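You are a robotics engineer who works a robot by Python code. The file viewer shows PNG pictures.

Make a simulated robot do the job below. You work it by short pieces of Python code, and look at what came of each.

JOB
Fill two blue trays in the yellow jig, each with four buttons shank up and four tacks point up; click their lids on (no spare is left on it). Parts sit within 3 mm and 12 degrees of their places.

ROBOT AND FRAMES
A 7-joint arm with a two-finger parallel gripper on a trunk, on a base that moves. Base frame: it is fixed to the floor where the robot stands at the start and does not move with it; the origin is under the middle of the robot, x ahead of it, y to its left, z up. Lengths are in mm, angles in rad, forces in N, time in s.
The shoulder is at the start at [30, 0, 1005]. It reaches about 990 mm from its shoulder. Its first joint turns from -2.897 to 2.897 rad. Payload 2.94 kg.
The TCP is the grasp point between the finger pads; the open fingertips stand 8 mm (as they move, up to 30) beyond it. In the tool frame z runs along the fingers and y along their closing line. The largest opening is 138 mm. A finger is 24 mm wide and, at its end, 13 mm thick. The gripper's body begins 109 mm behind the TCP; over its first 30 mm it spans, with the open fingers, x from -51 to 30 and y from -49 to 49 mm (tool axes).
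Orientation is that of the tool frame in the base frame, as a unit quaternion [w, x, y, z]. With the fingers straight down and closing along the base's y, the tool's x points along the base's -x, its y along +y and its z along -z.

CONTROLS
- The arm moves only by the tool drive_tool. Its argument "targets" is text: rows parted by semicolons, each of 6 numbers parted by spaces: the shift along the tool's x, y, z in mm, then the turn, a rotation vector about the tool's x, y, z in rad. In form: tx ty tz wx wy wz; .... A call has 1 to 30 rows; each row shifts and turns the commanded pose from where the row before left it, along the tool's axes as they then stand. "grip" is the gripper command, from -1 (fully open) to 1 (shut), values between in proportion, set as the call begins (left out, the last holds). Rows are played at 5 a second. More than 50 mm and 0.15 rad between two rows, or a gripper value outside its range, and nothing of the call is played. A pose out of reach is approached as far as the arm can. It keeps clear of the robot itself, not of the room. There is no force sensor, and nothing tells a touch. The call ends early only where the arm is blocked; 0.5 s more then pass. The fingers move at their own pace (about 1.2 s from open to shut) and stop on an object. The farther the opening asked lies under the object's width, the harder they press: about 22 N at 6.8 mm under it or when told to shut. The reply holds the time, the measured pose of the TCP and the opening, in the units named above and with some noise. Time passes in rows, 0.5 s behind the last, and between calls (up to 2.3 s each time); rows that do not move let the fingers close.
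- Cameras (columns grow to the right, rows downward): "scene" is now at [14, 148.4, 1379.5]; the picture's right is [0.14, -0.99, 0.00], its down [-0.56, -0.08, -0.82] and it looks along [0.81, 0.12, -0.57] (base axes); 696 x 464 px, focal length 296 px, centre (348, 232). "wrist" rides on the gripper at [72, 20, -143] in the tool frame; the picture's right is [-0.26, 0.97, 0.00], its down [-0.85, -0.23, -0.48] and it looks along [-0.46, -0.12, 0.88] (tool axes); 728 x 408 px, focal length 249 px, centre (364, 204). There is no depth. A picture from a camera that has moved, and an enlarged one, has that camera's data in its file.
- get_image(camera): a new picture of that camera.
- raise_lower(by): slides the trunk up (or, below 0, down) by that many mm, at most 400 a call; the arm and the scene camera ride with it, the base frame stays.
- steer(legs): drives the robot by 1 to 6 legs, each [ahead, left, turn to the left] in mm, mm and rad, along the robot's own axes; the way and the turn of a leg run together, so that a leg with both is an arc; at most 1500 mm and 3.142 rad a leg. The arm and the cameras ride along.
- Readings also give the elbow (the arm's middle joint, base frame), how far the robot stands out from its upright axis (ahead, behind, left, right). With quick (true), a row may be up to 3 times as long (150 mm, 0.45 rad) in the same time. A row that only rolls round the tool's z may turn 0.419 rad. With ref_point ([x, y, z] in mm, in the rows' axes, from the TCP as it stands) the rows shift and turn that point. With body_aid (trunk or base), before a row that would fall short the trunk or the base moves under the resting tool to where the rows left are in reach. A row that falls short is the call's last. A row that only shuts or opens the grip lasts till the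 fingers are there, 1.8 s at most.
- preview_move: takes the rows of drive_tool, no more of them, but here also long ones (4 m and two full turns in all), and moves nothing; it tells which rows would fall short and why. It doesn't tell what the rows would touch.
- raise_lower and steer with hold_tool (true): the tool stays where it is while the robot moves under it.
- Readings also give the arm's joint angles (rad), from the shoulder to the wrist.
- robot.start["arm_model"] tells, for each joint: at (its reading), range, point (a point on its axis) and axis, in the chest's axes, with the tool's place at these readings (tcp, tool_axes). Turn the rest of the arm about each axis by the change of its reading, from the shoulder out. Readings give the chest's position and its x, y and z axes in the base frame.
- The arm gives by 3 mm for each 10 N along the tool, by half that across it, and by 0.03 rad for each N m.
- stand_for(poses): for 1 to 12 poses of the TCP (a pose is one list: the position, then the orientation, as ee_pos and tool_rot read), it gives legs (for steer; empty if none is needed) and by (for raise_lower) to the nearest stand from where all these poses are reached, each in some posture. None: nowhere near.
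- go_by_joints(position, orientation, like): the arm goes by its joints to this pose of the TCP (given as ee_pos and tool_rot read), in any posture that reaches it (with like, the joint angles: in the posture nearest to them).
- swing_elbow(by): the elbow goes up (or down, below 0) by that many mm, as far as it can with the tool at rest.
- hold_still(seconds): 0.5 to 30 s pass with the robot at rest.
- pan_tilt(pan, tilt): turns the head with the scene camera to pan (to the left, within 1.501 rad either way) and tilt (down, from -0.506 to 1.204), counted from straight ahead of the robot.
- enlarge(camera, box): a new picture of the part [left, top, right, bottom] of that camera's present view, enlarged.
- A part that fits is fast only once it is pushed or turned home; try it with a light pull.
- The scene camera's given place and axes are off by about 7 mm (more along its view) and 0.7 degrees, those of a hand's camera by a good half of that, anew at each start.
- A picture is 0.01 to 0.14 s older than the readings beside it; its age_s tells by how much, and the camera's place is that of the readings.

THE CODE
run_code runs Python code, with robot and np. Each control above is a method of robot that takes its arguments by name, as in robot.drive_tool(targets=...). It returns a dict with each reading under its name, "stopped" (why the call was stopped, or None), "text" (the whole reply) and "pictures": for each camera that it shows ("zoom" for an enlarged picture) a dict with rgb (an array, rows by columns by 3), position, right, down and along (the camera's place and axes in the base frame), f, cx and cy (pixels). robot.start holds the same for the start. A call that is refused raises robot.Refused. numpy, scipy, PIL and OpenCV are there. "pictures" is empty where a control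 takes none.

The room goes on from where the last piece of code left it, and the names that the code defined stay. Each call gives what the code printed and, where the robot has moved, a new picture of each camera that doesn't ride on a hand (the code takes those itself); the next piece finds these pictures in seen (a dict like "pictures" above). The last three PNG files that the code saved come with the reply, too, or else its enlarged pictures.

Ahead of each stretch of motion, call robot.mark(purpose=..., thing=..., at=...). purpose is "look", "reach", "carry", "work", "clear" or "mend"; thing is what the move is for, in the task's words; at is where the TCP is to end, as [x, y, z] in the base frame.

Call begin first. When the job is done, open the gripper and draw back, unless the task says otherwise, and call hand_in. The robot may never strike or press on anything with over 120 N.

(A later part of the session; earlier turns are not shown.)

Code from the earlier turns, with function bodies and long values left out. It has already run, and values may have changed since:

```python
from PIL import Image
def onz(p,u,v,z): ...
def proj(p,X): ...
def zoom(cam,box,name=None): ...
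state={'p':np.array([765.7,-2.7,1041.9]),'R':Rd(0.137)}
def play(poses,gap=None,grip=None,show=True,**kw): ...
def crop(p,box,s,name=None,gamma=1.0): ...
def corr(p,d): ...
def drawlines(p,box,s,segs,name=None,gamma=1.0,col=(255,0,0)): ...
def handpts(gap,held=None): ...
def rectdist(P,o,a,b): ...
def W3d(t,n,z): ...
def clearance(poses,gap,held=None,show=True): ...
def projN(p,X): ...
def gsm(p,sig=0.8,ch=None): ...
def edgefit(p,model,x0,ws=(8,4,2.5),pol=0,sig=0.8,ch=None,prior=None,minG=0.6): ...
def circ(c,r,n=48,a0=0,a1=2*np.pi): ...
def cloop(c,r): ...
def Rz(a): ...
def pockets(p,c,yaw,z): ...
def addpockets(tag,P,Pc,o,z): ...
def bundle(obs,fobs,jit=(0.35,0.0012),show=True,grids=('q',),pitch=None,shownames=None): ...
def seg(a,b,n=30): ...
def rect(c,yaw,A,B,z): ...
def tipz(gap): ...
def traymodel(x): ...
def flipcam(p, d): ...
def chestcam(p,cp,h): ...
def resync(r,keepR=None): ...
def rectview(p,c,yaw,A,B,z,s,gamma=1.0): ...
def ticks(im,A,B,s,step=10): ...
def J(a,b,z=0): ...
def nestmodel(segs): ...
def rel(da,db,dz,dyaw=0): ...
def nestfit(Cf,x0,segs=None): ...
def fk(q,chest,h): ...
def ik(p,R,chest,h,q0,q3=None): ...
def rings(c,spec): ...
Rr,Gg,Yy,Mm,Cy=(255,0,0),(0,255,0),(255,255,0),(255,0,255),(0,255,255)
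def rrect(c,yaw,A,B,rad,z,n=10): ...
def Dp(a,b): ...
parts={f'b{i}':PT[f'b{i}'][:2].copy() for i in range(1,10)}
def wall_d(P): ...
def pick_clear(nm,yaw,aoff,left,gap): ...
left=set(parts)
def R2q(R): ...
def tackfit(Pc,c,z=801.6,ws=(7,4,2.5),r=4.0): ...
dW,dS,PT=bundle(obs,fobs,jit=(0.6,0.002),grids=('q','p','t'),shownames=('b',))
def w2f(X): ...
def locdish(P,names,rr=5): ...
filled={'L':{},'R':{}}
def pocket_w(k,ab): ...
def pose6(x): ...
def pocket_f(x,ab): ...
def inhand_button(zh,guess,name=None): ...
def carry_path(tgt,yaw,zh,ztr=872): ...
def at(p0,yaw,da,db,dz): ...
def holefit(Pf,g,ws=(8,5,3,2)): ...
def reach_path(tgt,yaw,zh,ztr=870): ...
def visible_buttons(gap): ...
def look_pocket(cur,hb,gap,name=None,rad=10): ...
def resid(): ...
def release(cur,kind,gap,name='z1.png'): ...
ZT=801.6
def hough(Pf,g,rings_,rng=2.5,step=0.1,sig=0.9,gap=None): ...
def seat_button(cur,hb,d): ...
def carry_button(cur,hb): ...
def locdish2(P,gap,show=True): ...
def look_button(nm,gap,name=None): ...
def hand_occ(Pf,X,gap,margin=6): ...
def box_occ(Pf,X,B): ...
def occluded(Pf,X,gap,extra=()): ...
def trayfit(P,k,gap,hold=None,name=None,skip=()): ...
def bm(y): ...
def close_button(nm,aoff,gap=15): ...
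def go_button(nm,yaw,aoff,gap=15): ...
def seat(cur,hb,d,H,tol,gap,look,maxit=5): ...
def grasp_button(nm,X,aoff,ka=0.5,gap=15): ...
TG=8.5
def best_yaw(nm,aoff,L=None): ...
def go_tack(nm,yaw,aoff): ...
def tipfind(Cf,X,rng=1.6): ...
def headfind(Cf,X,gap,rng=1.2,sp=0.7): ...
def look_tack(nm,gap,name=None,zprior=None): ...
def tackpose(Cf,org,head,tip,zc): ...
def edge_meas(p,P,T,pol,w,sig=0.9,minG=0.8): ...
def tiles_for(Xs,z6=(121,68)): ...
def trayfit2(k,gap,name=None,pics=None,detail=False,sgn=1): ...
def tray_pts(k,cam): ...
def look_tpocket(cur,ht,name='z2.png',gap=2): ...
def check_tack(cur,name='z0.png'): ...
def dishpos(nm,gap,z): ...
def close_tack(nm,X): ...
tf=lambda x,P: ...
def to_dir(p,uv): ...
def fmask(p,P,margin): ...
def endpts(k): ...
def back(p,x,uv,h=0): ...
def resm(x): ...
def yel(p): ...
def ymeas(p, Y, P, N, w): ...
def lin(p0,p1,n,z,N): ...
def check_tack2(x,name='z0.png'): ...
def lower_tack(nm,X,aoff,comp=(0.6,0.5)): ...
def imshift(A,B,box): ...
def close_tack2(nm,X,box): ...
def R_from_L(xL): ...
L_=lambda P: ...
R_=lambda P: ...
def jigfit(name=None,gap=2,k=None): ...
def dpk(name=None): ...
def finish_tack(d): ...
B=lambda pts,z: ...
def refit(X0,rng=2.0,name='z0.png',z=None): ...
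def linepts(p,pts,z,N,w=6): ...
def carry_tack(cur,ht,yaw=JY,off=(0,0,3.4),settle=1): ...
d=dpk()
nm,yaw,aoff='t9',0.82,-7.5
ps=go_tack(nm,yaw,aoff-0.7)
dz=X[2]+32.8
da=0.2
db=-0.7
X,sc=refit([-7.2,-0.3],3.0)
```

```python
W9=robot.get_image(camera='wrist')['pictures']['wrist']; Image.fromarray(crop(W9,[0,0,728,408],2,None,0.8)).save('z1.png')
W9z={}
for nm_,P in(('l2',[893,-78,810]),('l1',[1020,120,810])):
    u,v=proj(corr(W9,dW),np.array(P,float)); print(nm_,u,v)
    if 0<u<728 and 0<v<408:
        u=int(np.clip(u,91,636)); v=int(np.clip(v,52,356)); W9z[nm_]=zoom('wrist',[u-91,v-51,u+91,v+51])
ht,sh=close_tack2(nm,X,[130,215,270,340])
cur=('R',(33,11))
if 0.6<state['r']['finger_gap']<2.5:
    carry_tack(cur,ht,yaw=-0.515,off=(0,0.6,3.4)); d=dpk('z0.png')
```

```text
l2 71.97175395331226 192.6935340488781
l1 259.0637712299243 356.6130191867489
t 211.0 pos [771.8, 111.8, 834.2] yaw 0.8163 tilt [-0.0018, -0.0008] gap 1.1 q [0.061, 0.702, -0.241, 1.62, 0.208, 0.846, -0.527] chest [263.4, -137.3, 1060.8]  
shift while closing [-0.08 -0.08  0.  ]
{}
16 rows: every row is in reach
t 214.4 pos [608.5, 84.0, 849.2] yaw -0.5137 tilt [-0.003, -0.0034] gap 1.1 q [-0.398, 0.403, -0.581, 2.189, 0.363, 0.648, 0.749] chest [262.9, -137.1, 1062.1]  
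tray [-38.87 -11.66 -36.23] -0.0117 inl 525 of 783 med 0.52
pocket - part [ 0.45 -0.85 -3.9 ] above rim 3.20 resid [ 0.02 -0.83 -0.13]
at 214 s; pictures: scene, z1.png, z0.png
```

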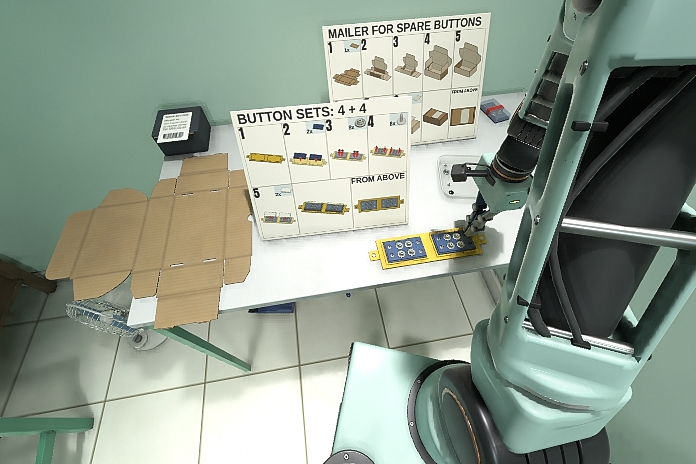

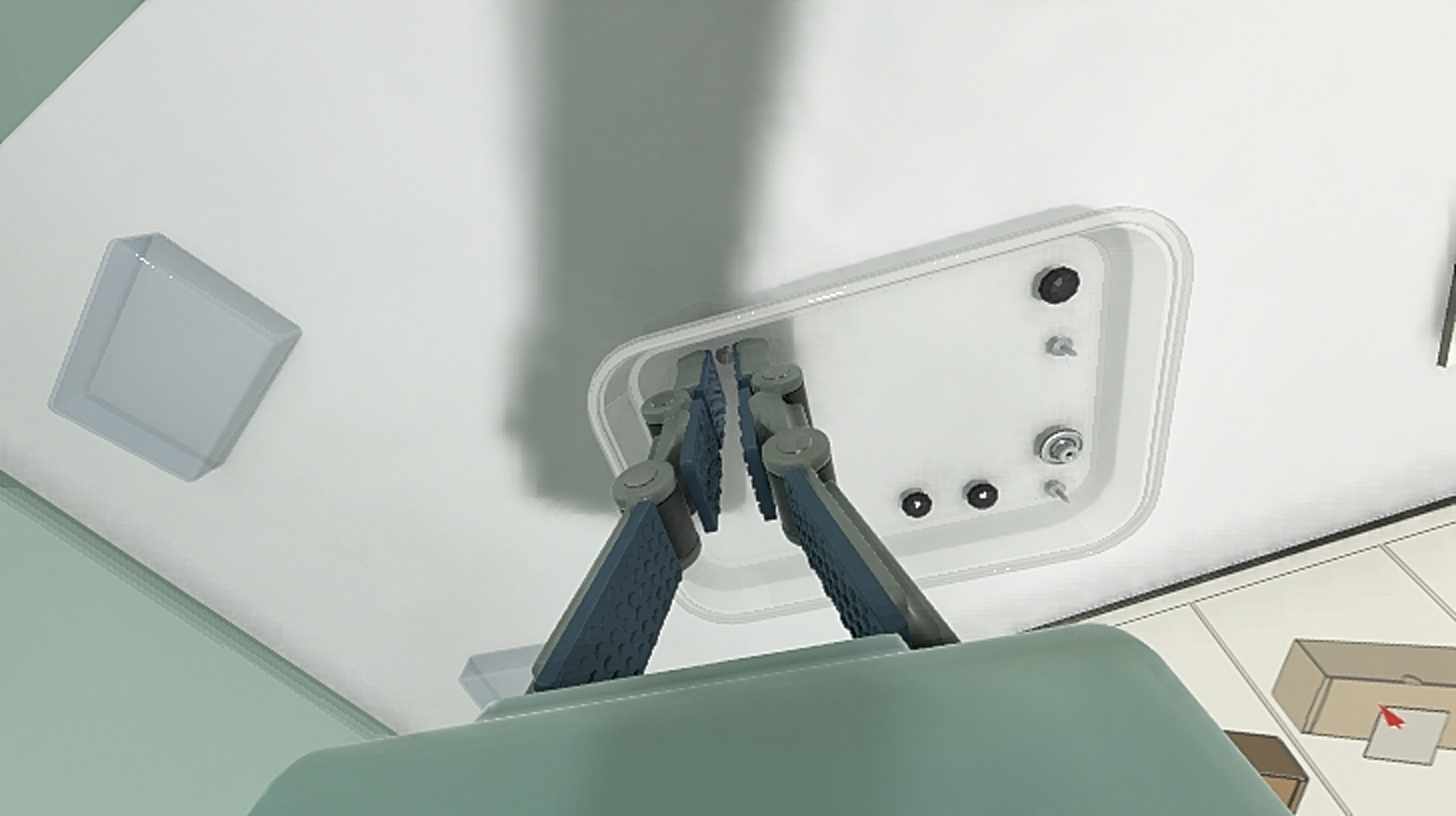

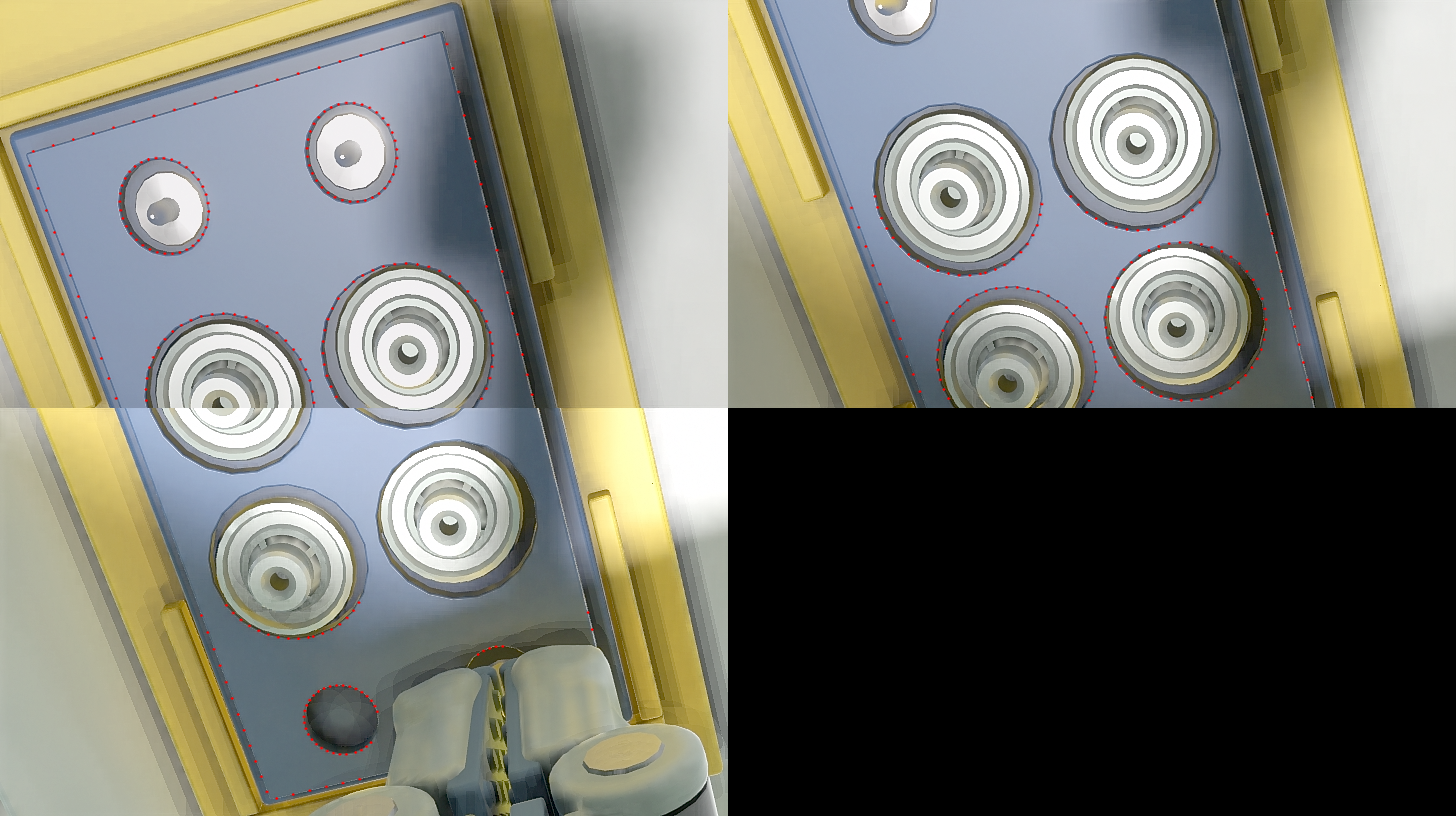

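```python
play([rel(0.2,-0.6,-1.6),rel(0.25,-0.7,-2.4)]); d=dpk()
```

```text
t 215.2 pos [607.9, 85.4, 844.9] yaw -0.5137 tilt [-0.0024, -0.0014] gap 1.1 q [-0.393, 0.408, -0.576, 2.194, 0.37, 0.637, 0.742] chest [262.8, -137.2, 1062.1]  
tray [-38.4  -10.76 -33.11] -0.0136 inl 479 of 763 med 0.63
pocket - part [ 0.95 -0.01 -0.78] above rim 0.08 resid [-1.44  0.79 -2.03]
at 215 s; pictures: scene, 778_zoom.png, 779_zoom.png, 780_zoom.png
```

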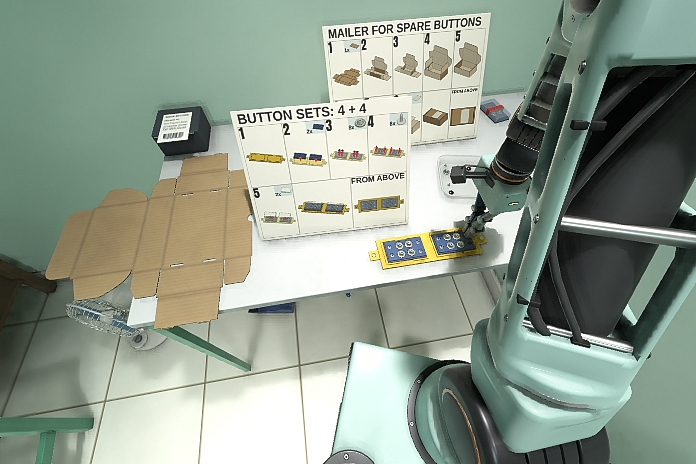

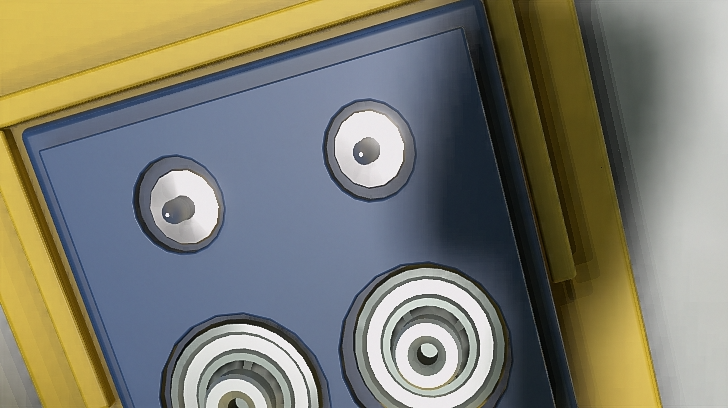

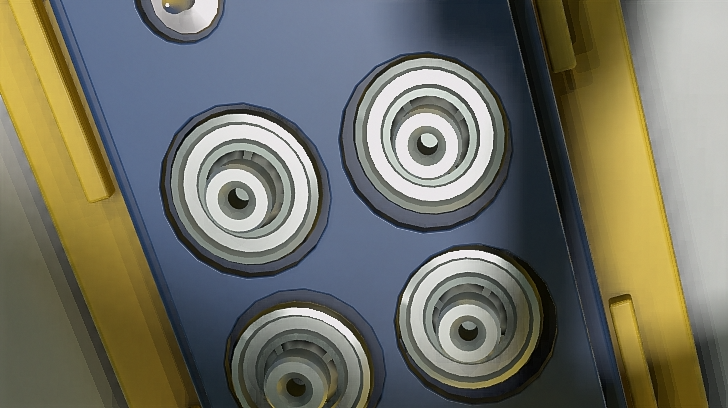

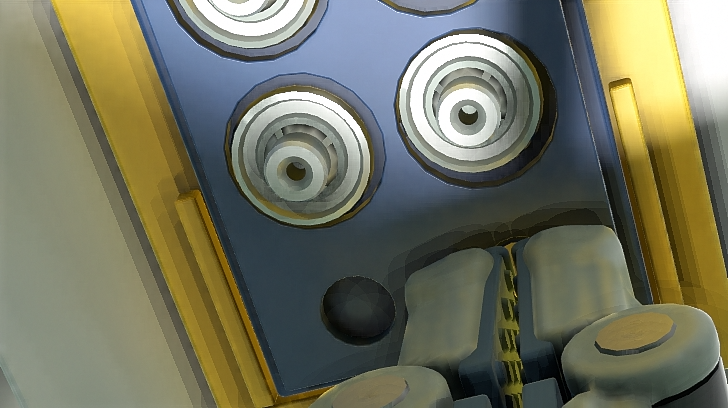

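```python
play([rel(0.55,0,-0.1)]); d=dpk(); finish_tack(d)
```

```text
t 215.7 pos [607.9, 82.3, 846.6] yaw -0.5157 tilt [-0.0049, -0.0028] gap 1.1 q [-0.391, 0.407, -0.578, 2.192, 0.368, 0.639, 0.74] chest [262.8, -137.2, 1062.1]  
tray [-39.28 -10.49 -34.  ] -0.0128 inl 489 of 766 med 0.70
pocket - part [ 0.06  0.29 -1.67] above rim 0.97 resid [-0.46 -1.9  -0.23]
at 216 s; pictures: scene, 783_zoom.png, 784_zoom.png, 785_zoom.png
```

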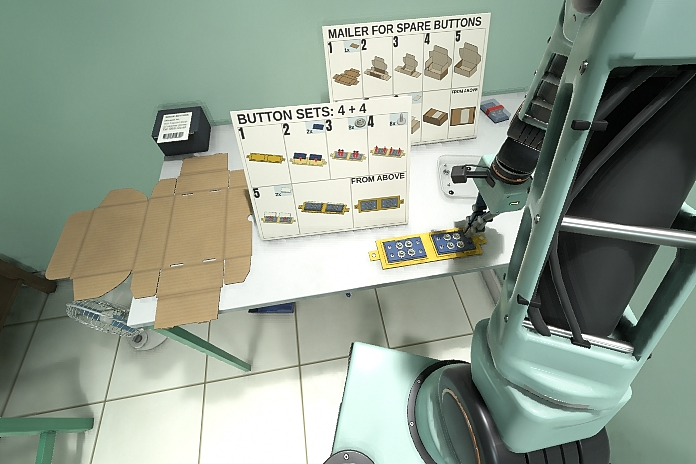

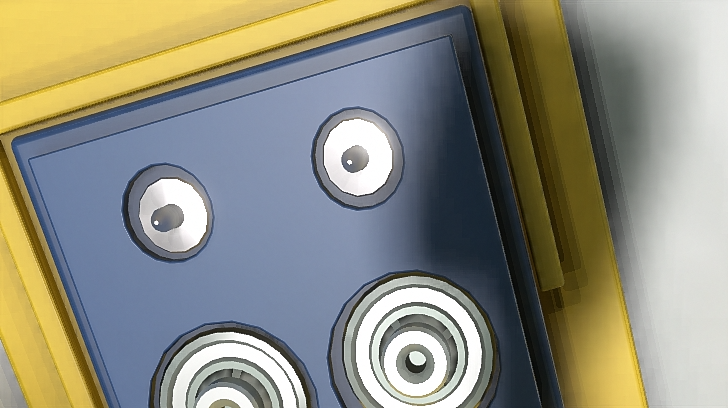

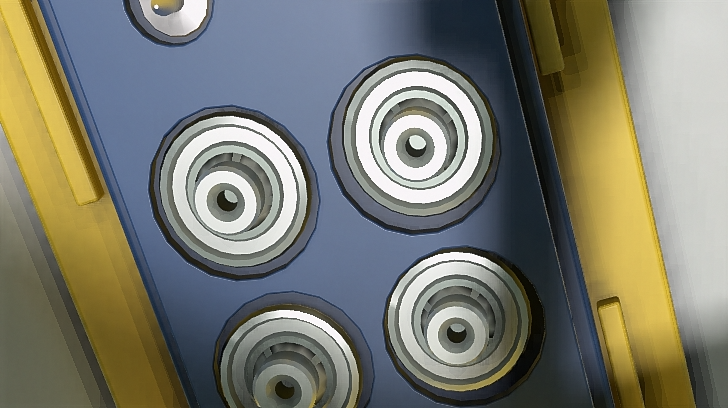

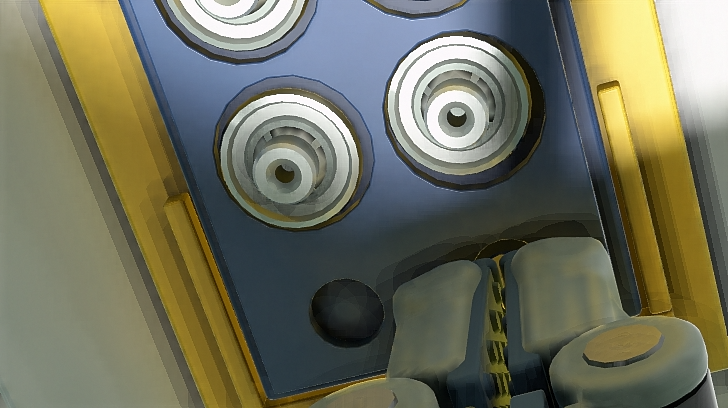

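```python
play([rel(0.15,0,-1.4)]); d=dpk(); finish_tack(d)
```

```text
t 216.3 pos [609.0, 83.6, 845.3] yaw -0.5157 tilt [-0.0049, -0.0028] gap 1.1 q [-0.386, 0.412, -0.574, 2.192, 0.372, 0.637, 0.735] chest [262.8, -137.2, 1062.1]  
tray [-40.13 -10.27 -32.59] -0.0137 inl 482 of 773 med 0.71
pocket - part [-0.78  0.48 -0.25] above rim -0.45 resid [-0.29 -0.23 -0.13]
at 216 s; pictures: scene, 788_zoom.png, 789_zoom.png, 790_zoom.png
```

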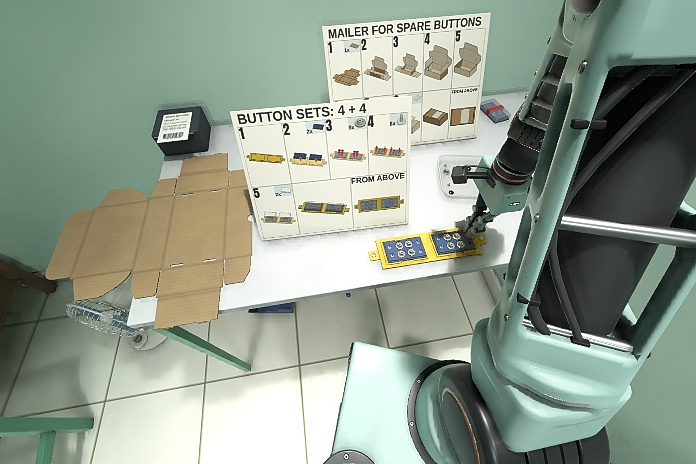

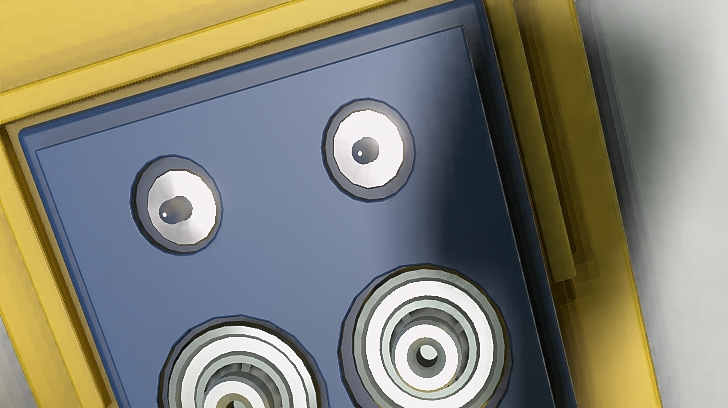

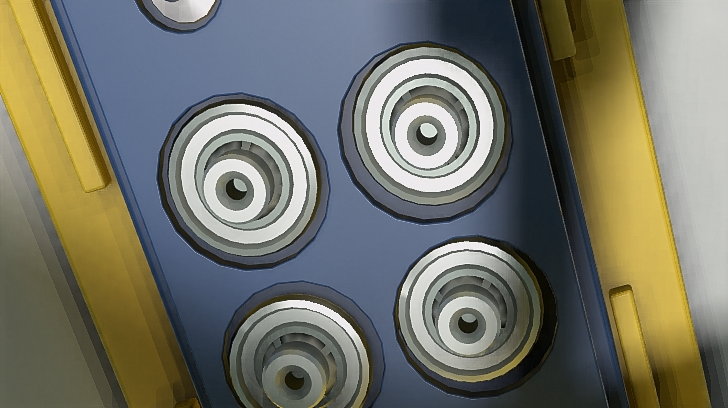

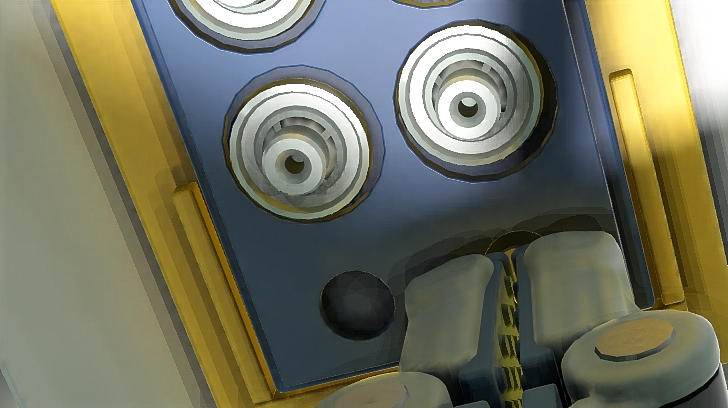

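```python
play([rel(-0.45,0.25,-0.3)]); d=dpk(); finish_tack(d)
```

```text
t 216.6 pos [609.0, 83.7, 845.3] yaw -0.5157 tilt [-0.0049, -0.0028] gap 1.1 q [-0.386, 0.412, -0.574, 2.192, 0.372, 0.635, 0.735] chest [262.8, -137.2, 1062.1]  
tray [-40.09 -10.4  -32.6 ] -0.0138 inl 484 of 772 med 0.67
pocket - part [-0.74  0.35 -0.27] above rim -0.43 resid [ 0.11 -0.39  0.17]
at 217 s; pictures: scene, 793_zoom.png, 794_zoom.png, 795_zoom.png
```

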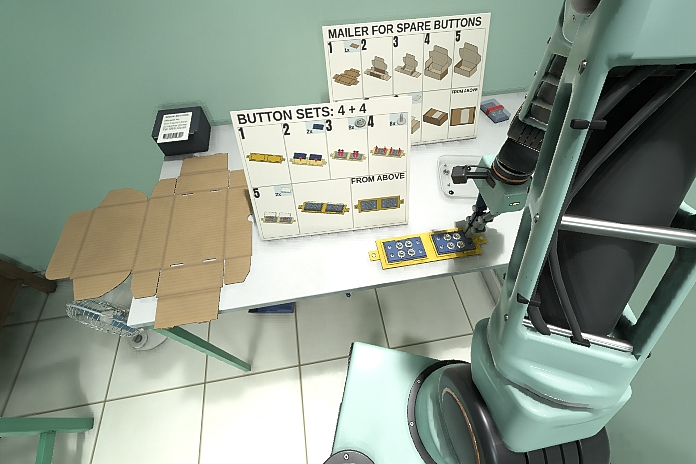

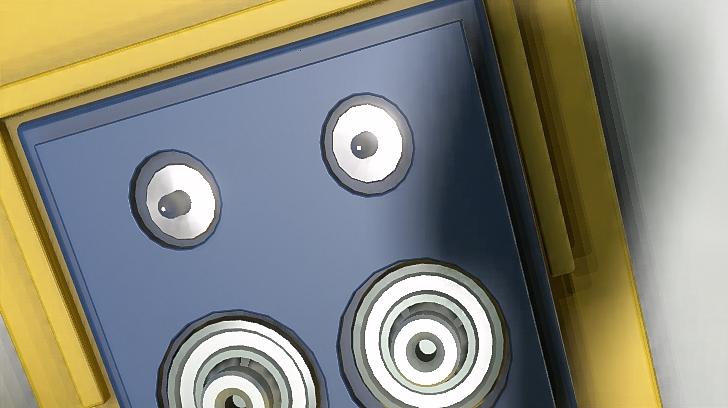

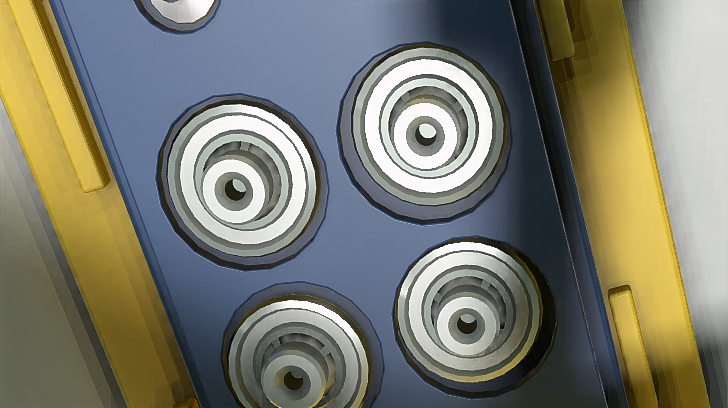

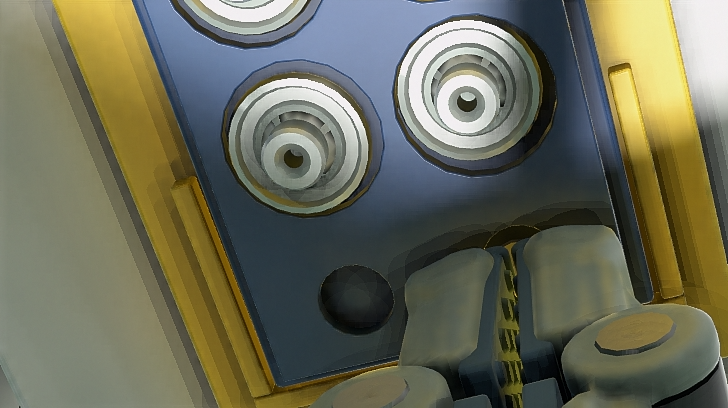

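```python
robot.mark(purpose='clear',thing='tack in its pocket',at=[float(v) for v in state['p']+[0,0,25]])
play([rel(-0.2,0.05,0)],gap=TG); filled[cur[0]][cur[1]]='t'
check_tack2(trayfit2(cur[0],TG))
```

```text
t 217.3 pos [609.1, 84.2, 845.6] yaw -0.5118 tilt [0.0005, 0.0019] gap 8.0 q [-0.387, 0.408, -0.574, 2.197, 0.374, 0.628, 0.735] chest [262.8, -137.2, 1062.1]  
tray [-39.15 -11.01 -32.34] -0.0139 inl 497 of 757 med 0.70
tack - pocket [ 0.72  0.24 -1.3 ] score 0.90
at 217 s; pictures: scene, z0.png
```

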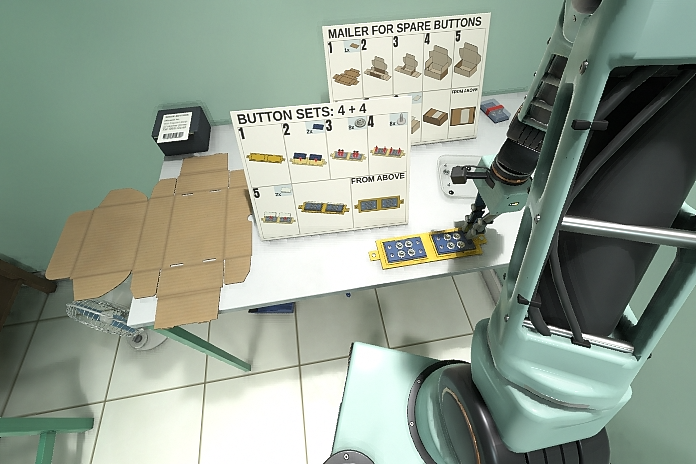

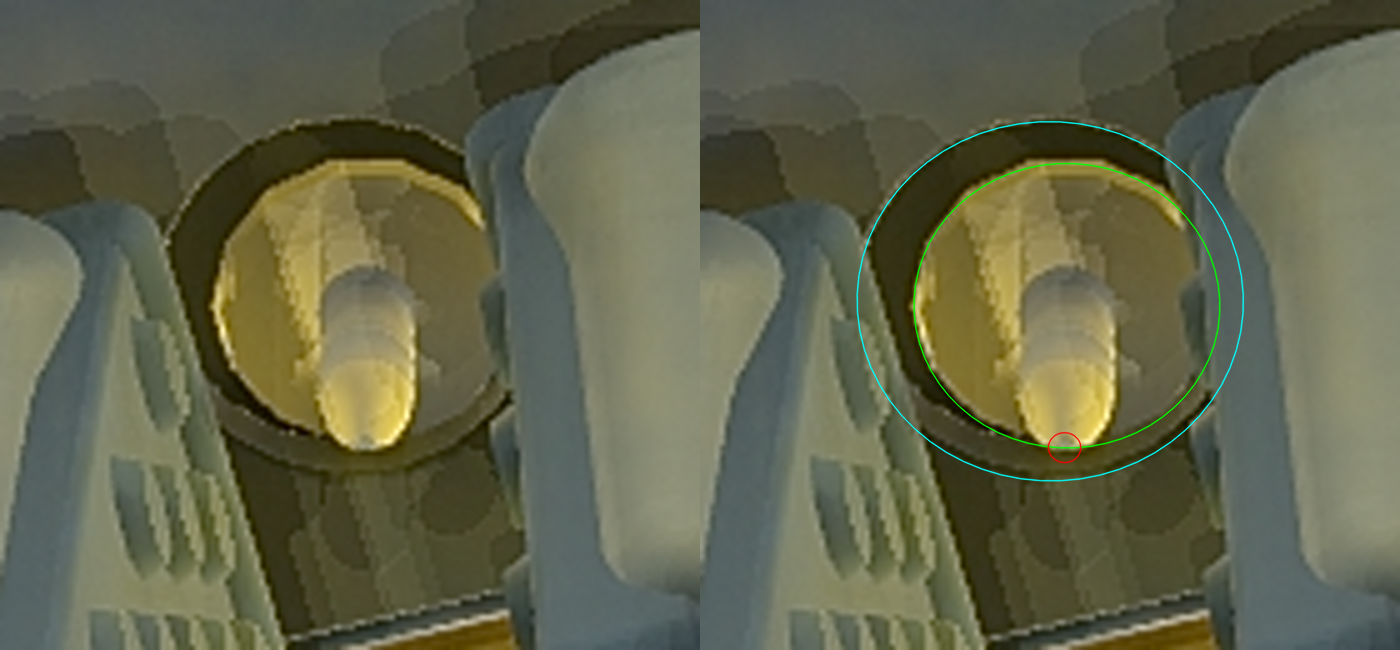

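```python
nm,yaw,aoff='t2',-0.72,-6
print(pick_clear(nm,yaw,aoff,left,8),pick_clear(nm,yaw,aoff,left-{'k1'},8))
ps=go_tack(nm,yaw,aoff); play(ps)
X,sc=refit([aoff,-0.2],3.0); W=flipcam(zoom('wrist',[273,110,455,212],'z1.png'),dW)
```

```text
(np.float64(1.5948762284043179), 'k1') (np.float64(7.079165308453653), 'wall')
clear (np.float64(1.3448762284043179), 'k1')
{'card1': (38, 4, [97.0, -3.0, -154.0])}
7 rows: every row is in reach
t 219.0 pos [701.5, 209.8, 845.8] yaw -0.7194 tilt [-0.0026, -0.0012] gap 8.0 q [-0.382, 0.726, -0.546, 1.649, 0.456, 0.899, 1.054] chest [262.8, -137.2, 1062.1]  
[ -6.44  -0.52 -43.48] 0.7397805612753439 resid [ 0.8  -0.35 -0.2 ]
at 219 s; pictures: scene, z0.png, z1.png
```

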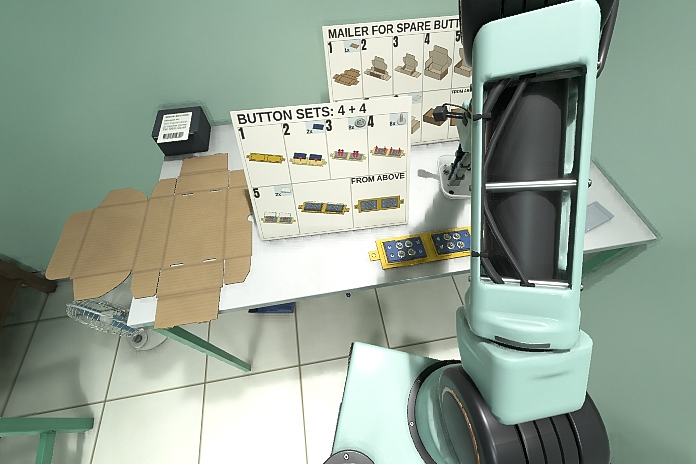

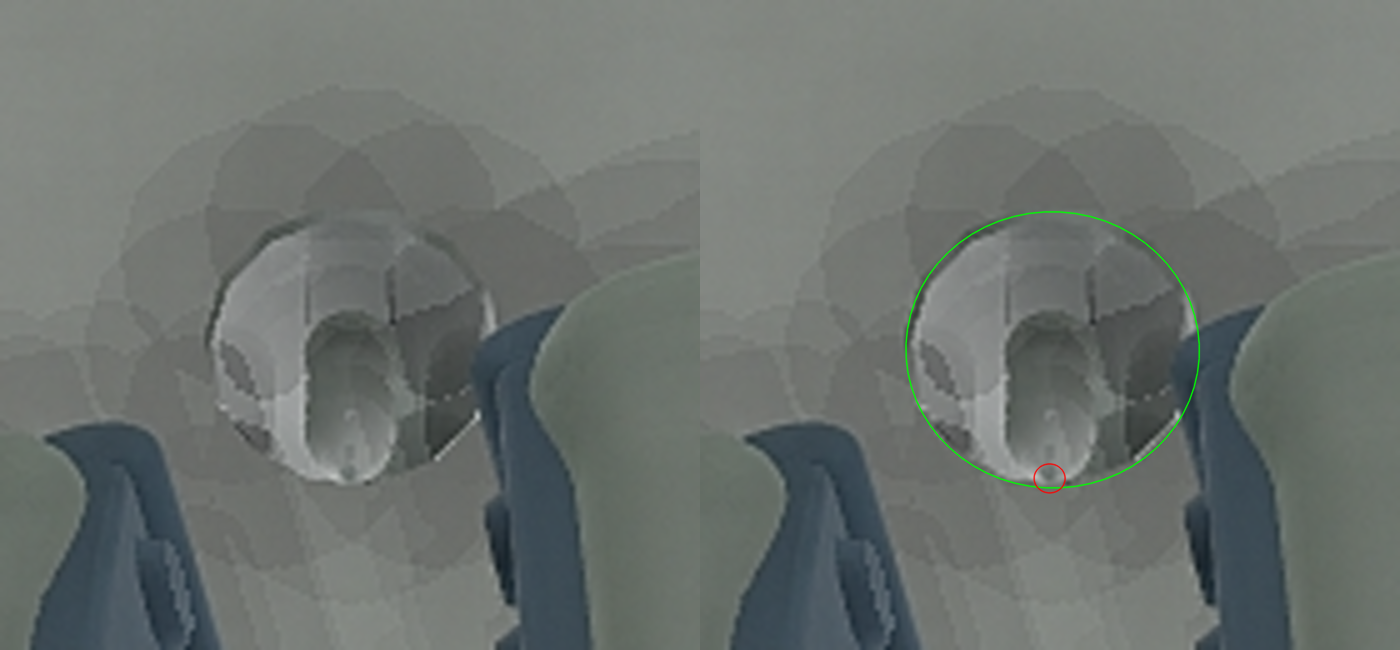

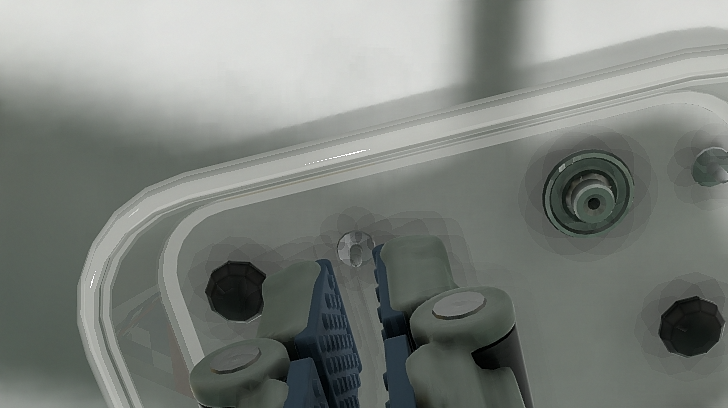

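```python
print(onz(W,237,292,-42),onz(W,206,292,-42),onz(W,237,261,-42))
dz=X[2]+32.6; da=0.2; db=0.4
play([rel(da,db,dz*0.4),rel(da,db,dz*0.85),rel(da,db,dz)])
X,sc=refit([-6.4,-0.5],3.0); W=flipcam(zoom('wrist',[273,110,455,212],'z1.png'),dW)
X2=dishpos(nm,TG,X[2]); f=locdish2(zoom('wrist',[243,80,486,216]),TG); print(f(np.r_[parts[nm],ZT]))
```

```text
[ -4.35 -26.39 -42.  ] [ -5.98 -32.52 -42.  ] [-10.8  -24.24 -42.  ]
t 219.9 pos [702.4, 210.1, 833.7] yaw -0.7194 tilt [-0.0007, -0.0019] gap 8.0 q [-0.374, 0.744, -0.536, 1.653, 0.466, 0.874, 1.045] chest [262.8, -137.2, 1062.1]  
[ -7.88  -0.98 -31.87] 0.8003470999503481 resid [ 1.08  0.07 -1.42]
locdish [-0.59  0.46 -0.26] sdz 0.83 [0.0, -0.0001, -0.0009] {'b1': [-0.0, 0.1], 't1': [0.1, -0.5]}
locdish [-0.59  0.46 -0.27] sdz 0.83 [-0.0, -0.0, -0.0008] {'b1': [-0.0, 0.1], 't1': [0.1, -0.4]}
[ -7.57  -0.65 -33.08]
at 220 s; pictures: scene, z0.png, z1.png
```

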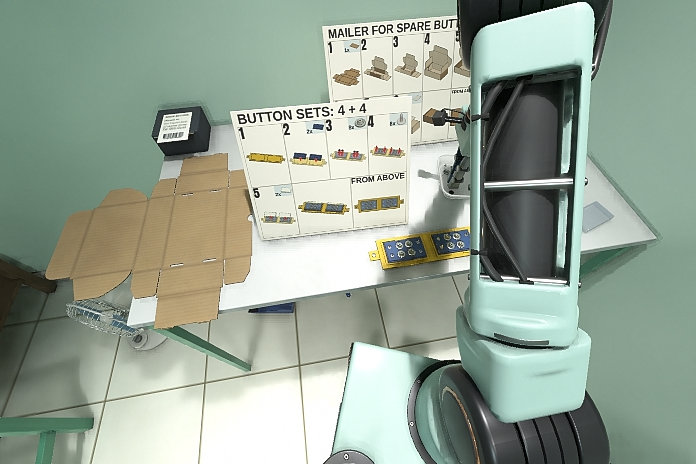

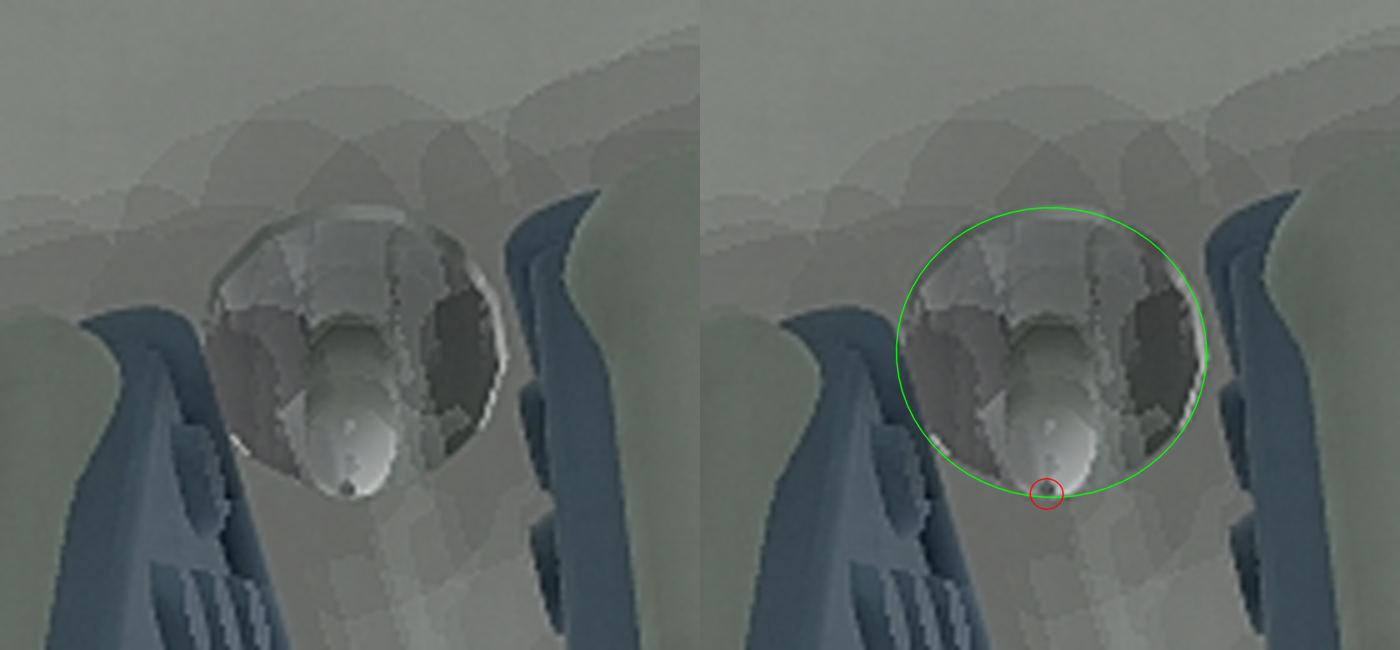

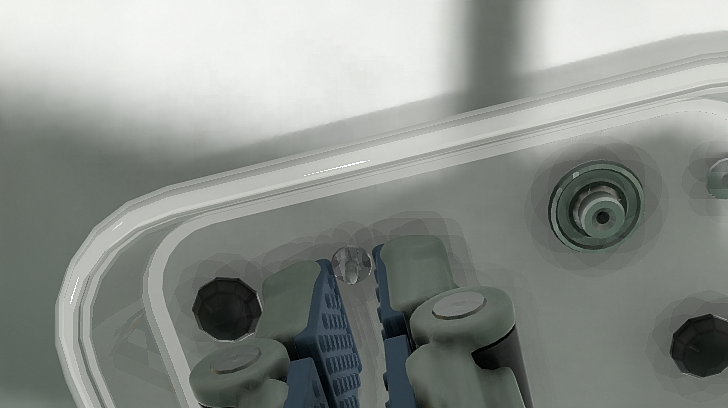

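```python
Cf=flipcam(zoom('wrist',[304,140,425,208]),dW); X=onz(Cf,*proj(Cf,X),-32.2)
ht,sh=close_tack2(nm,X,[440,190,560,290]); print(ht)
cur=('R',(33,-11))
if 0.6<state['r']['finger_gap']<2.5:
    carry_tack(cur,ht,yaw=-0.515,off=(0,0.3,3.4)); d=dpk('z0.png')
    Cf=flipcam(zoom('wrist',[304,140,425,208]),dW); uv=proj(Cf,ht).astype(int); box=[uv[0]-70,uv[1]-70,uv[0]+70,uv[1]+60]
    Image.fromarray(np.hstack([crop(Cf,box,5,None,0.7),drawlines(Cf,box,5,rings(ht,[(3.95,ht[2],Gg)])+rings(ht+d,[(4.95,ht[2]+d[2],Cy)]),gamma=0.7)])).save('z1.png')
```

```text
t 220.7 pos [702.4, 210.1, 833.8] yaw -0.7194 tilt [-0.0007, -0.0019] gap 1.1 q [-0.374, 0.744, -0.536, 1.653, 0.466, 0.874, 1.044] chest [262.8, -137.2, 1062.1]  
shift while closing [0.23 1.21 0.  ]
[ -7.64  -0.2  -32.2 ]
{'card1': (38, 0, [97.0, -3.0, -137.0])}
9 rows: every row is in reach
t 222.8 pos [598.4, 65.1, 849.1] yaw -0.5157 tilt [0.0014, -0.0024] gap 1.1 q [-0.367, 0.356, -0.572, 2.255, 0.335, 0.609, 0.738] chest [262.8, -137.1, 1062.1]  
tray [-40.03  10.64 -36.63] -0.0103 inl 452 of 794 med 0.74
pocket - part [ 0.49 -0.5  -4.43] above rim 3.73 resid [-0.81  0.05 -0.1 ]
at 223 s; pictures: scene, z0.png, z1.png
```

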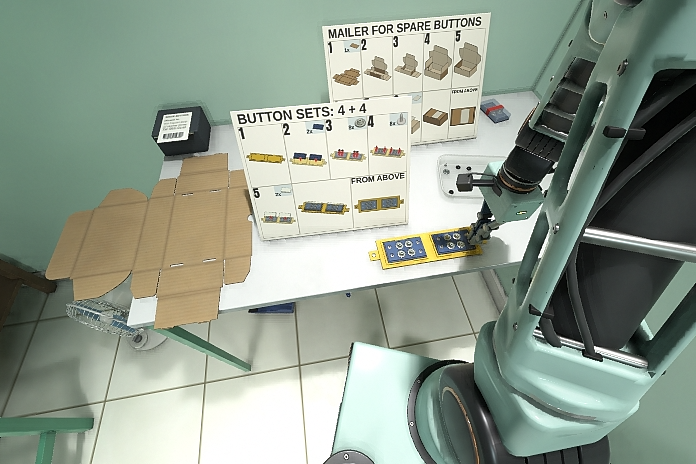

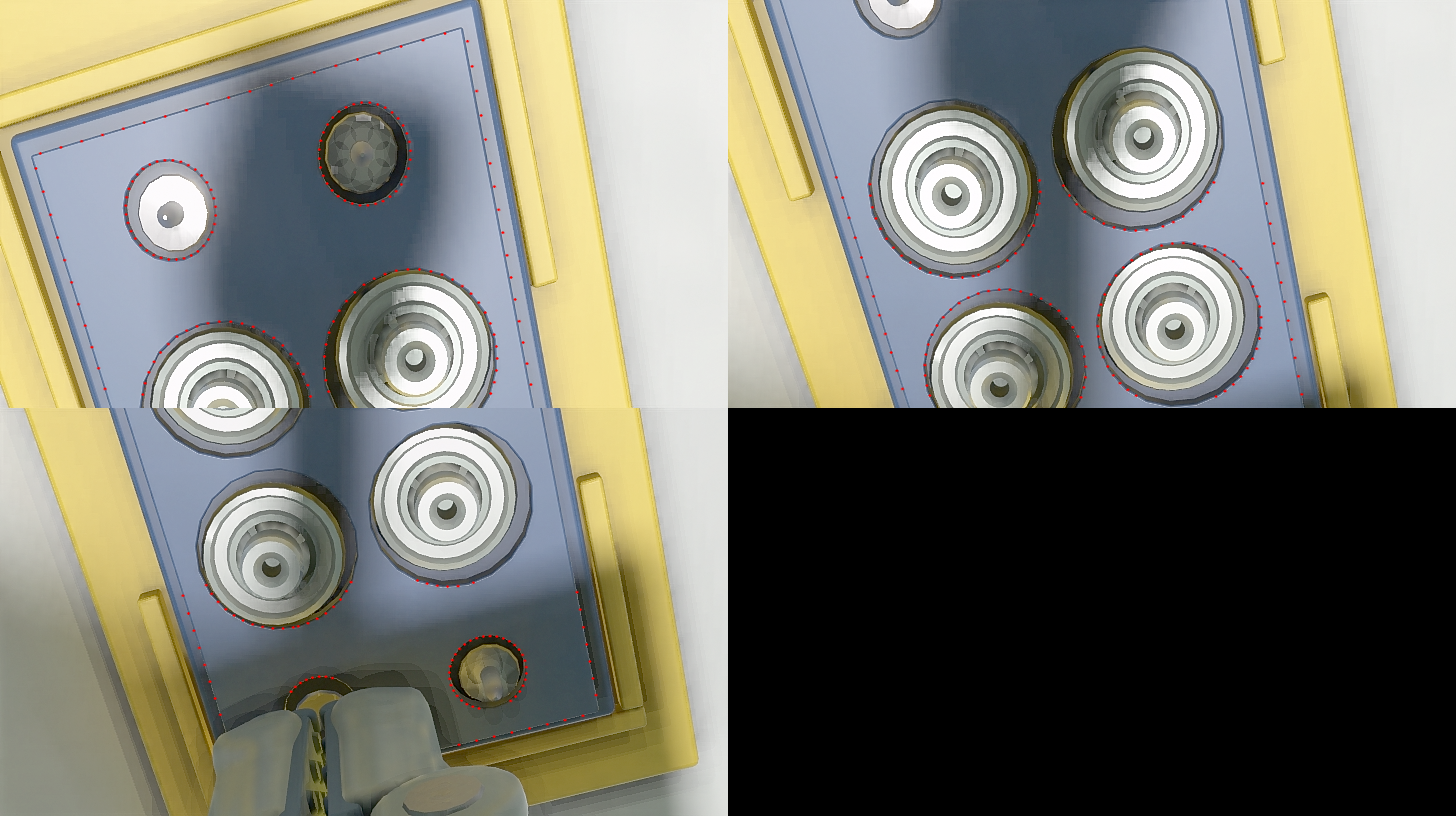

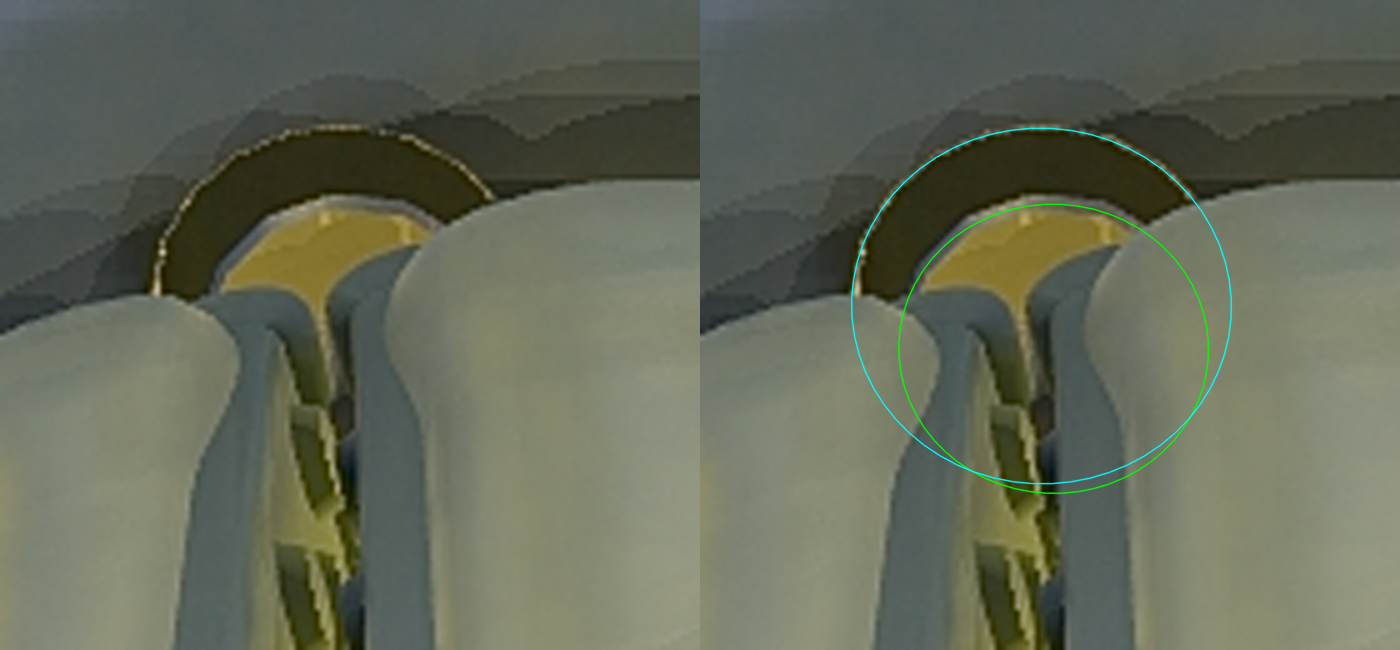

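```python
ht=np.array([-7.7,-0.1,-32.2])
play([rel(0.35,-0.5,-2.0),rel(0.4,-0.55,-3.0)]); d=dpk()
```

```text
t 223.5 pos [598.1, 65.0, 845.8] yaw -0.5176 tilt [0.0019, -0.0005] gap 1.1 q [-0.356, 0.363, -0.565, 2.258, 0.344, 0.599, 0.726] chest [262.8, -137.2, 1062.1]  
tray [-41.05  11.71 -33.1 ] -0.0097 inl 442 of 784 med 0.76
pocket - part [-0.46  0.49 -0.9 ] above rim 0.20 resid [-1.42  0.36 -0.4 ]
at 224 s; pictures: scene, 826_zoom.png, 827_zoom.png, 828_zoom.png
```

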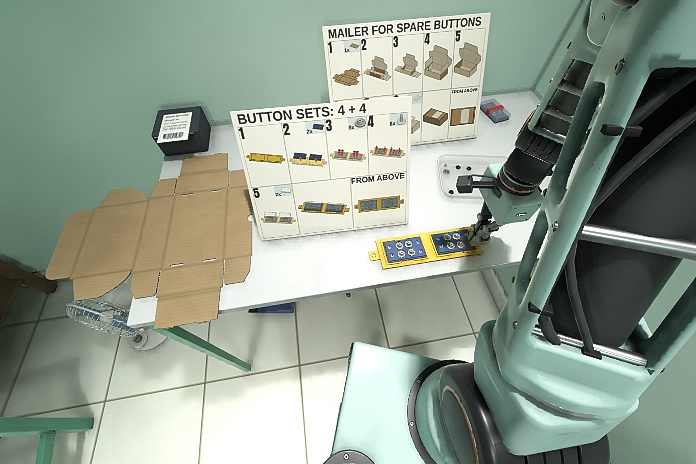

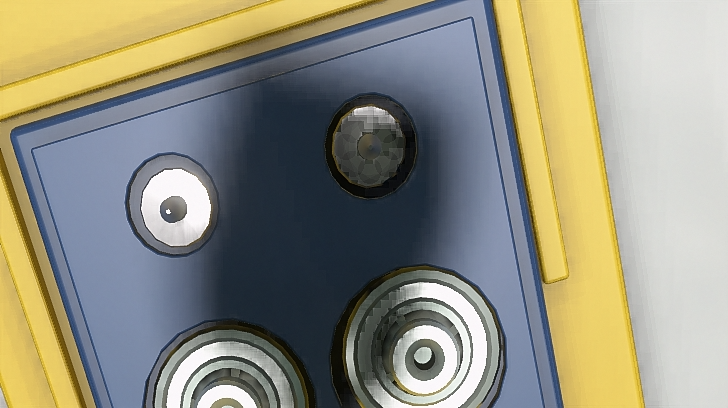

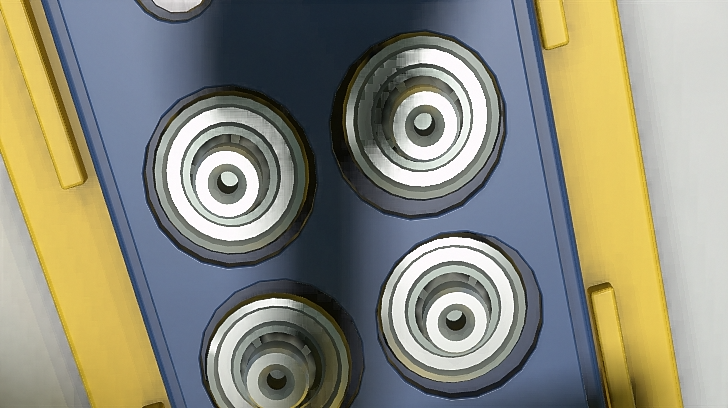

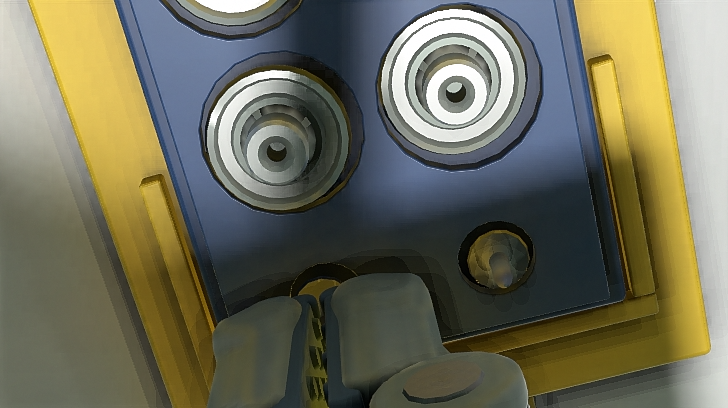

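```python
play([rel(-0.35,0.25,-1.1)]); d=dpk(); finish_tack(d)
```

```text
t 223.8 pos [597.9, 65.0, 845.9] yaw -0.5176 tilt [0.0014, -0.0024] gap 1.1 q [-0.358, 0.363, -0.565, 2.258, 0.344, 0.599, 0.728] chest [262.8, -137.2, 1062.1]  
tray [-40.98  11.71 -32.77] -0.0095 inl 424 of 780 med 0.74
pocket - part [-0.39  0.5  -0.57] above rim -0.13 resid [-1.24  0.02  0.8 ]
t 224.5 pos [597.9, 65.0, 845.9] yaw -0.5176 tilt [0.0014, -0.0024] gap 8.1 q [-0.358, 0.363, -0.565, 2.258, 0.344, 0.599, 0.728] chest [262.8, -137.2, 1062.1]  
tray [-40.98  11.7  -32.75] -0.0095 inl 433 of 773 med 0.71
tack - pocket [-0.04 -0.44 -1.3 ] score 0.94
at 225 s; pictures: scene, z0.png
```

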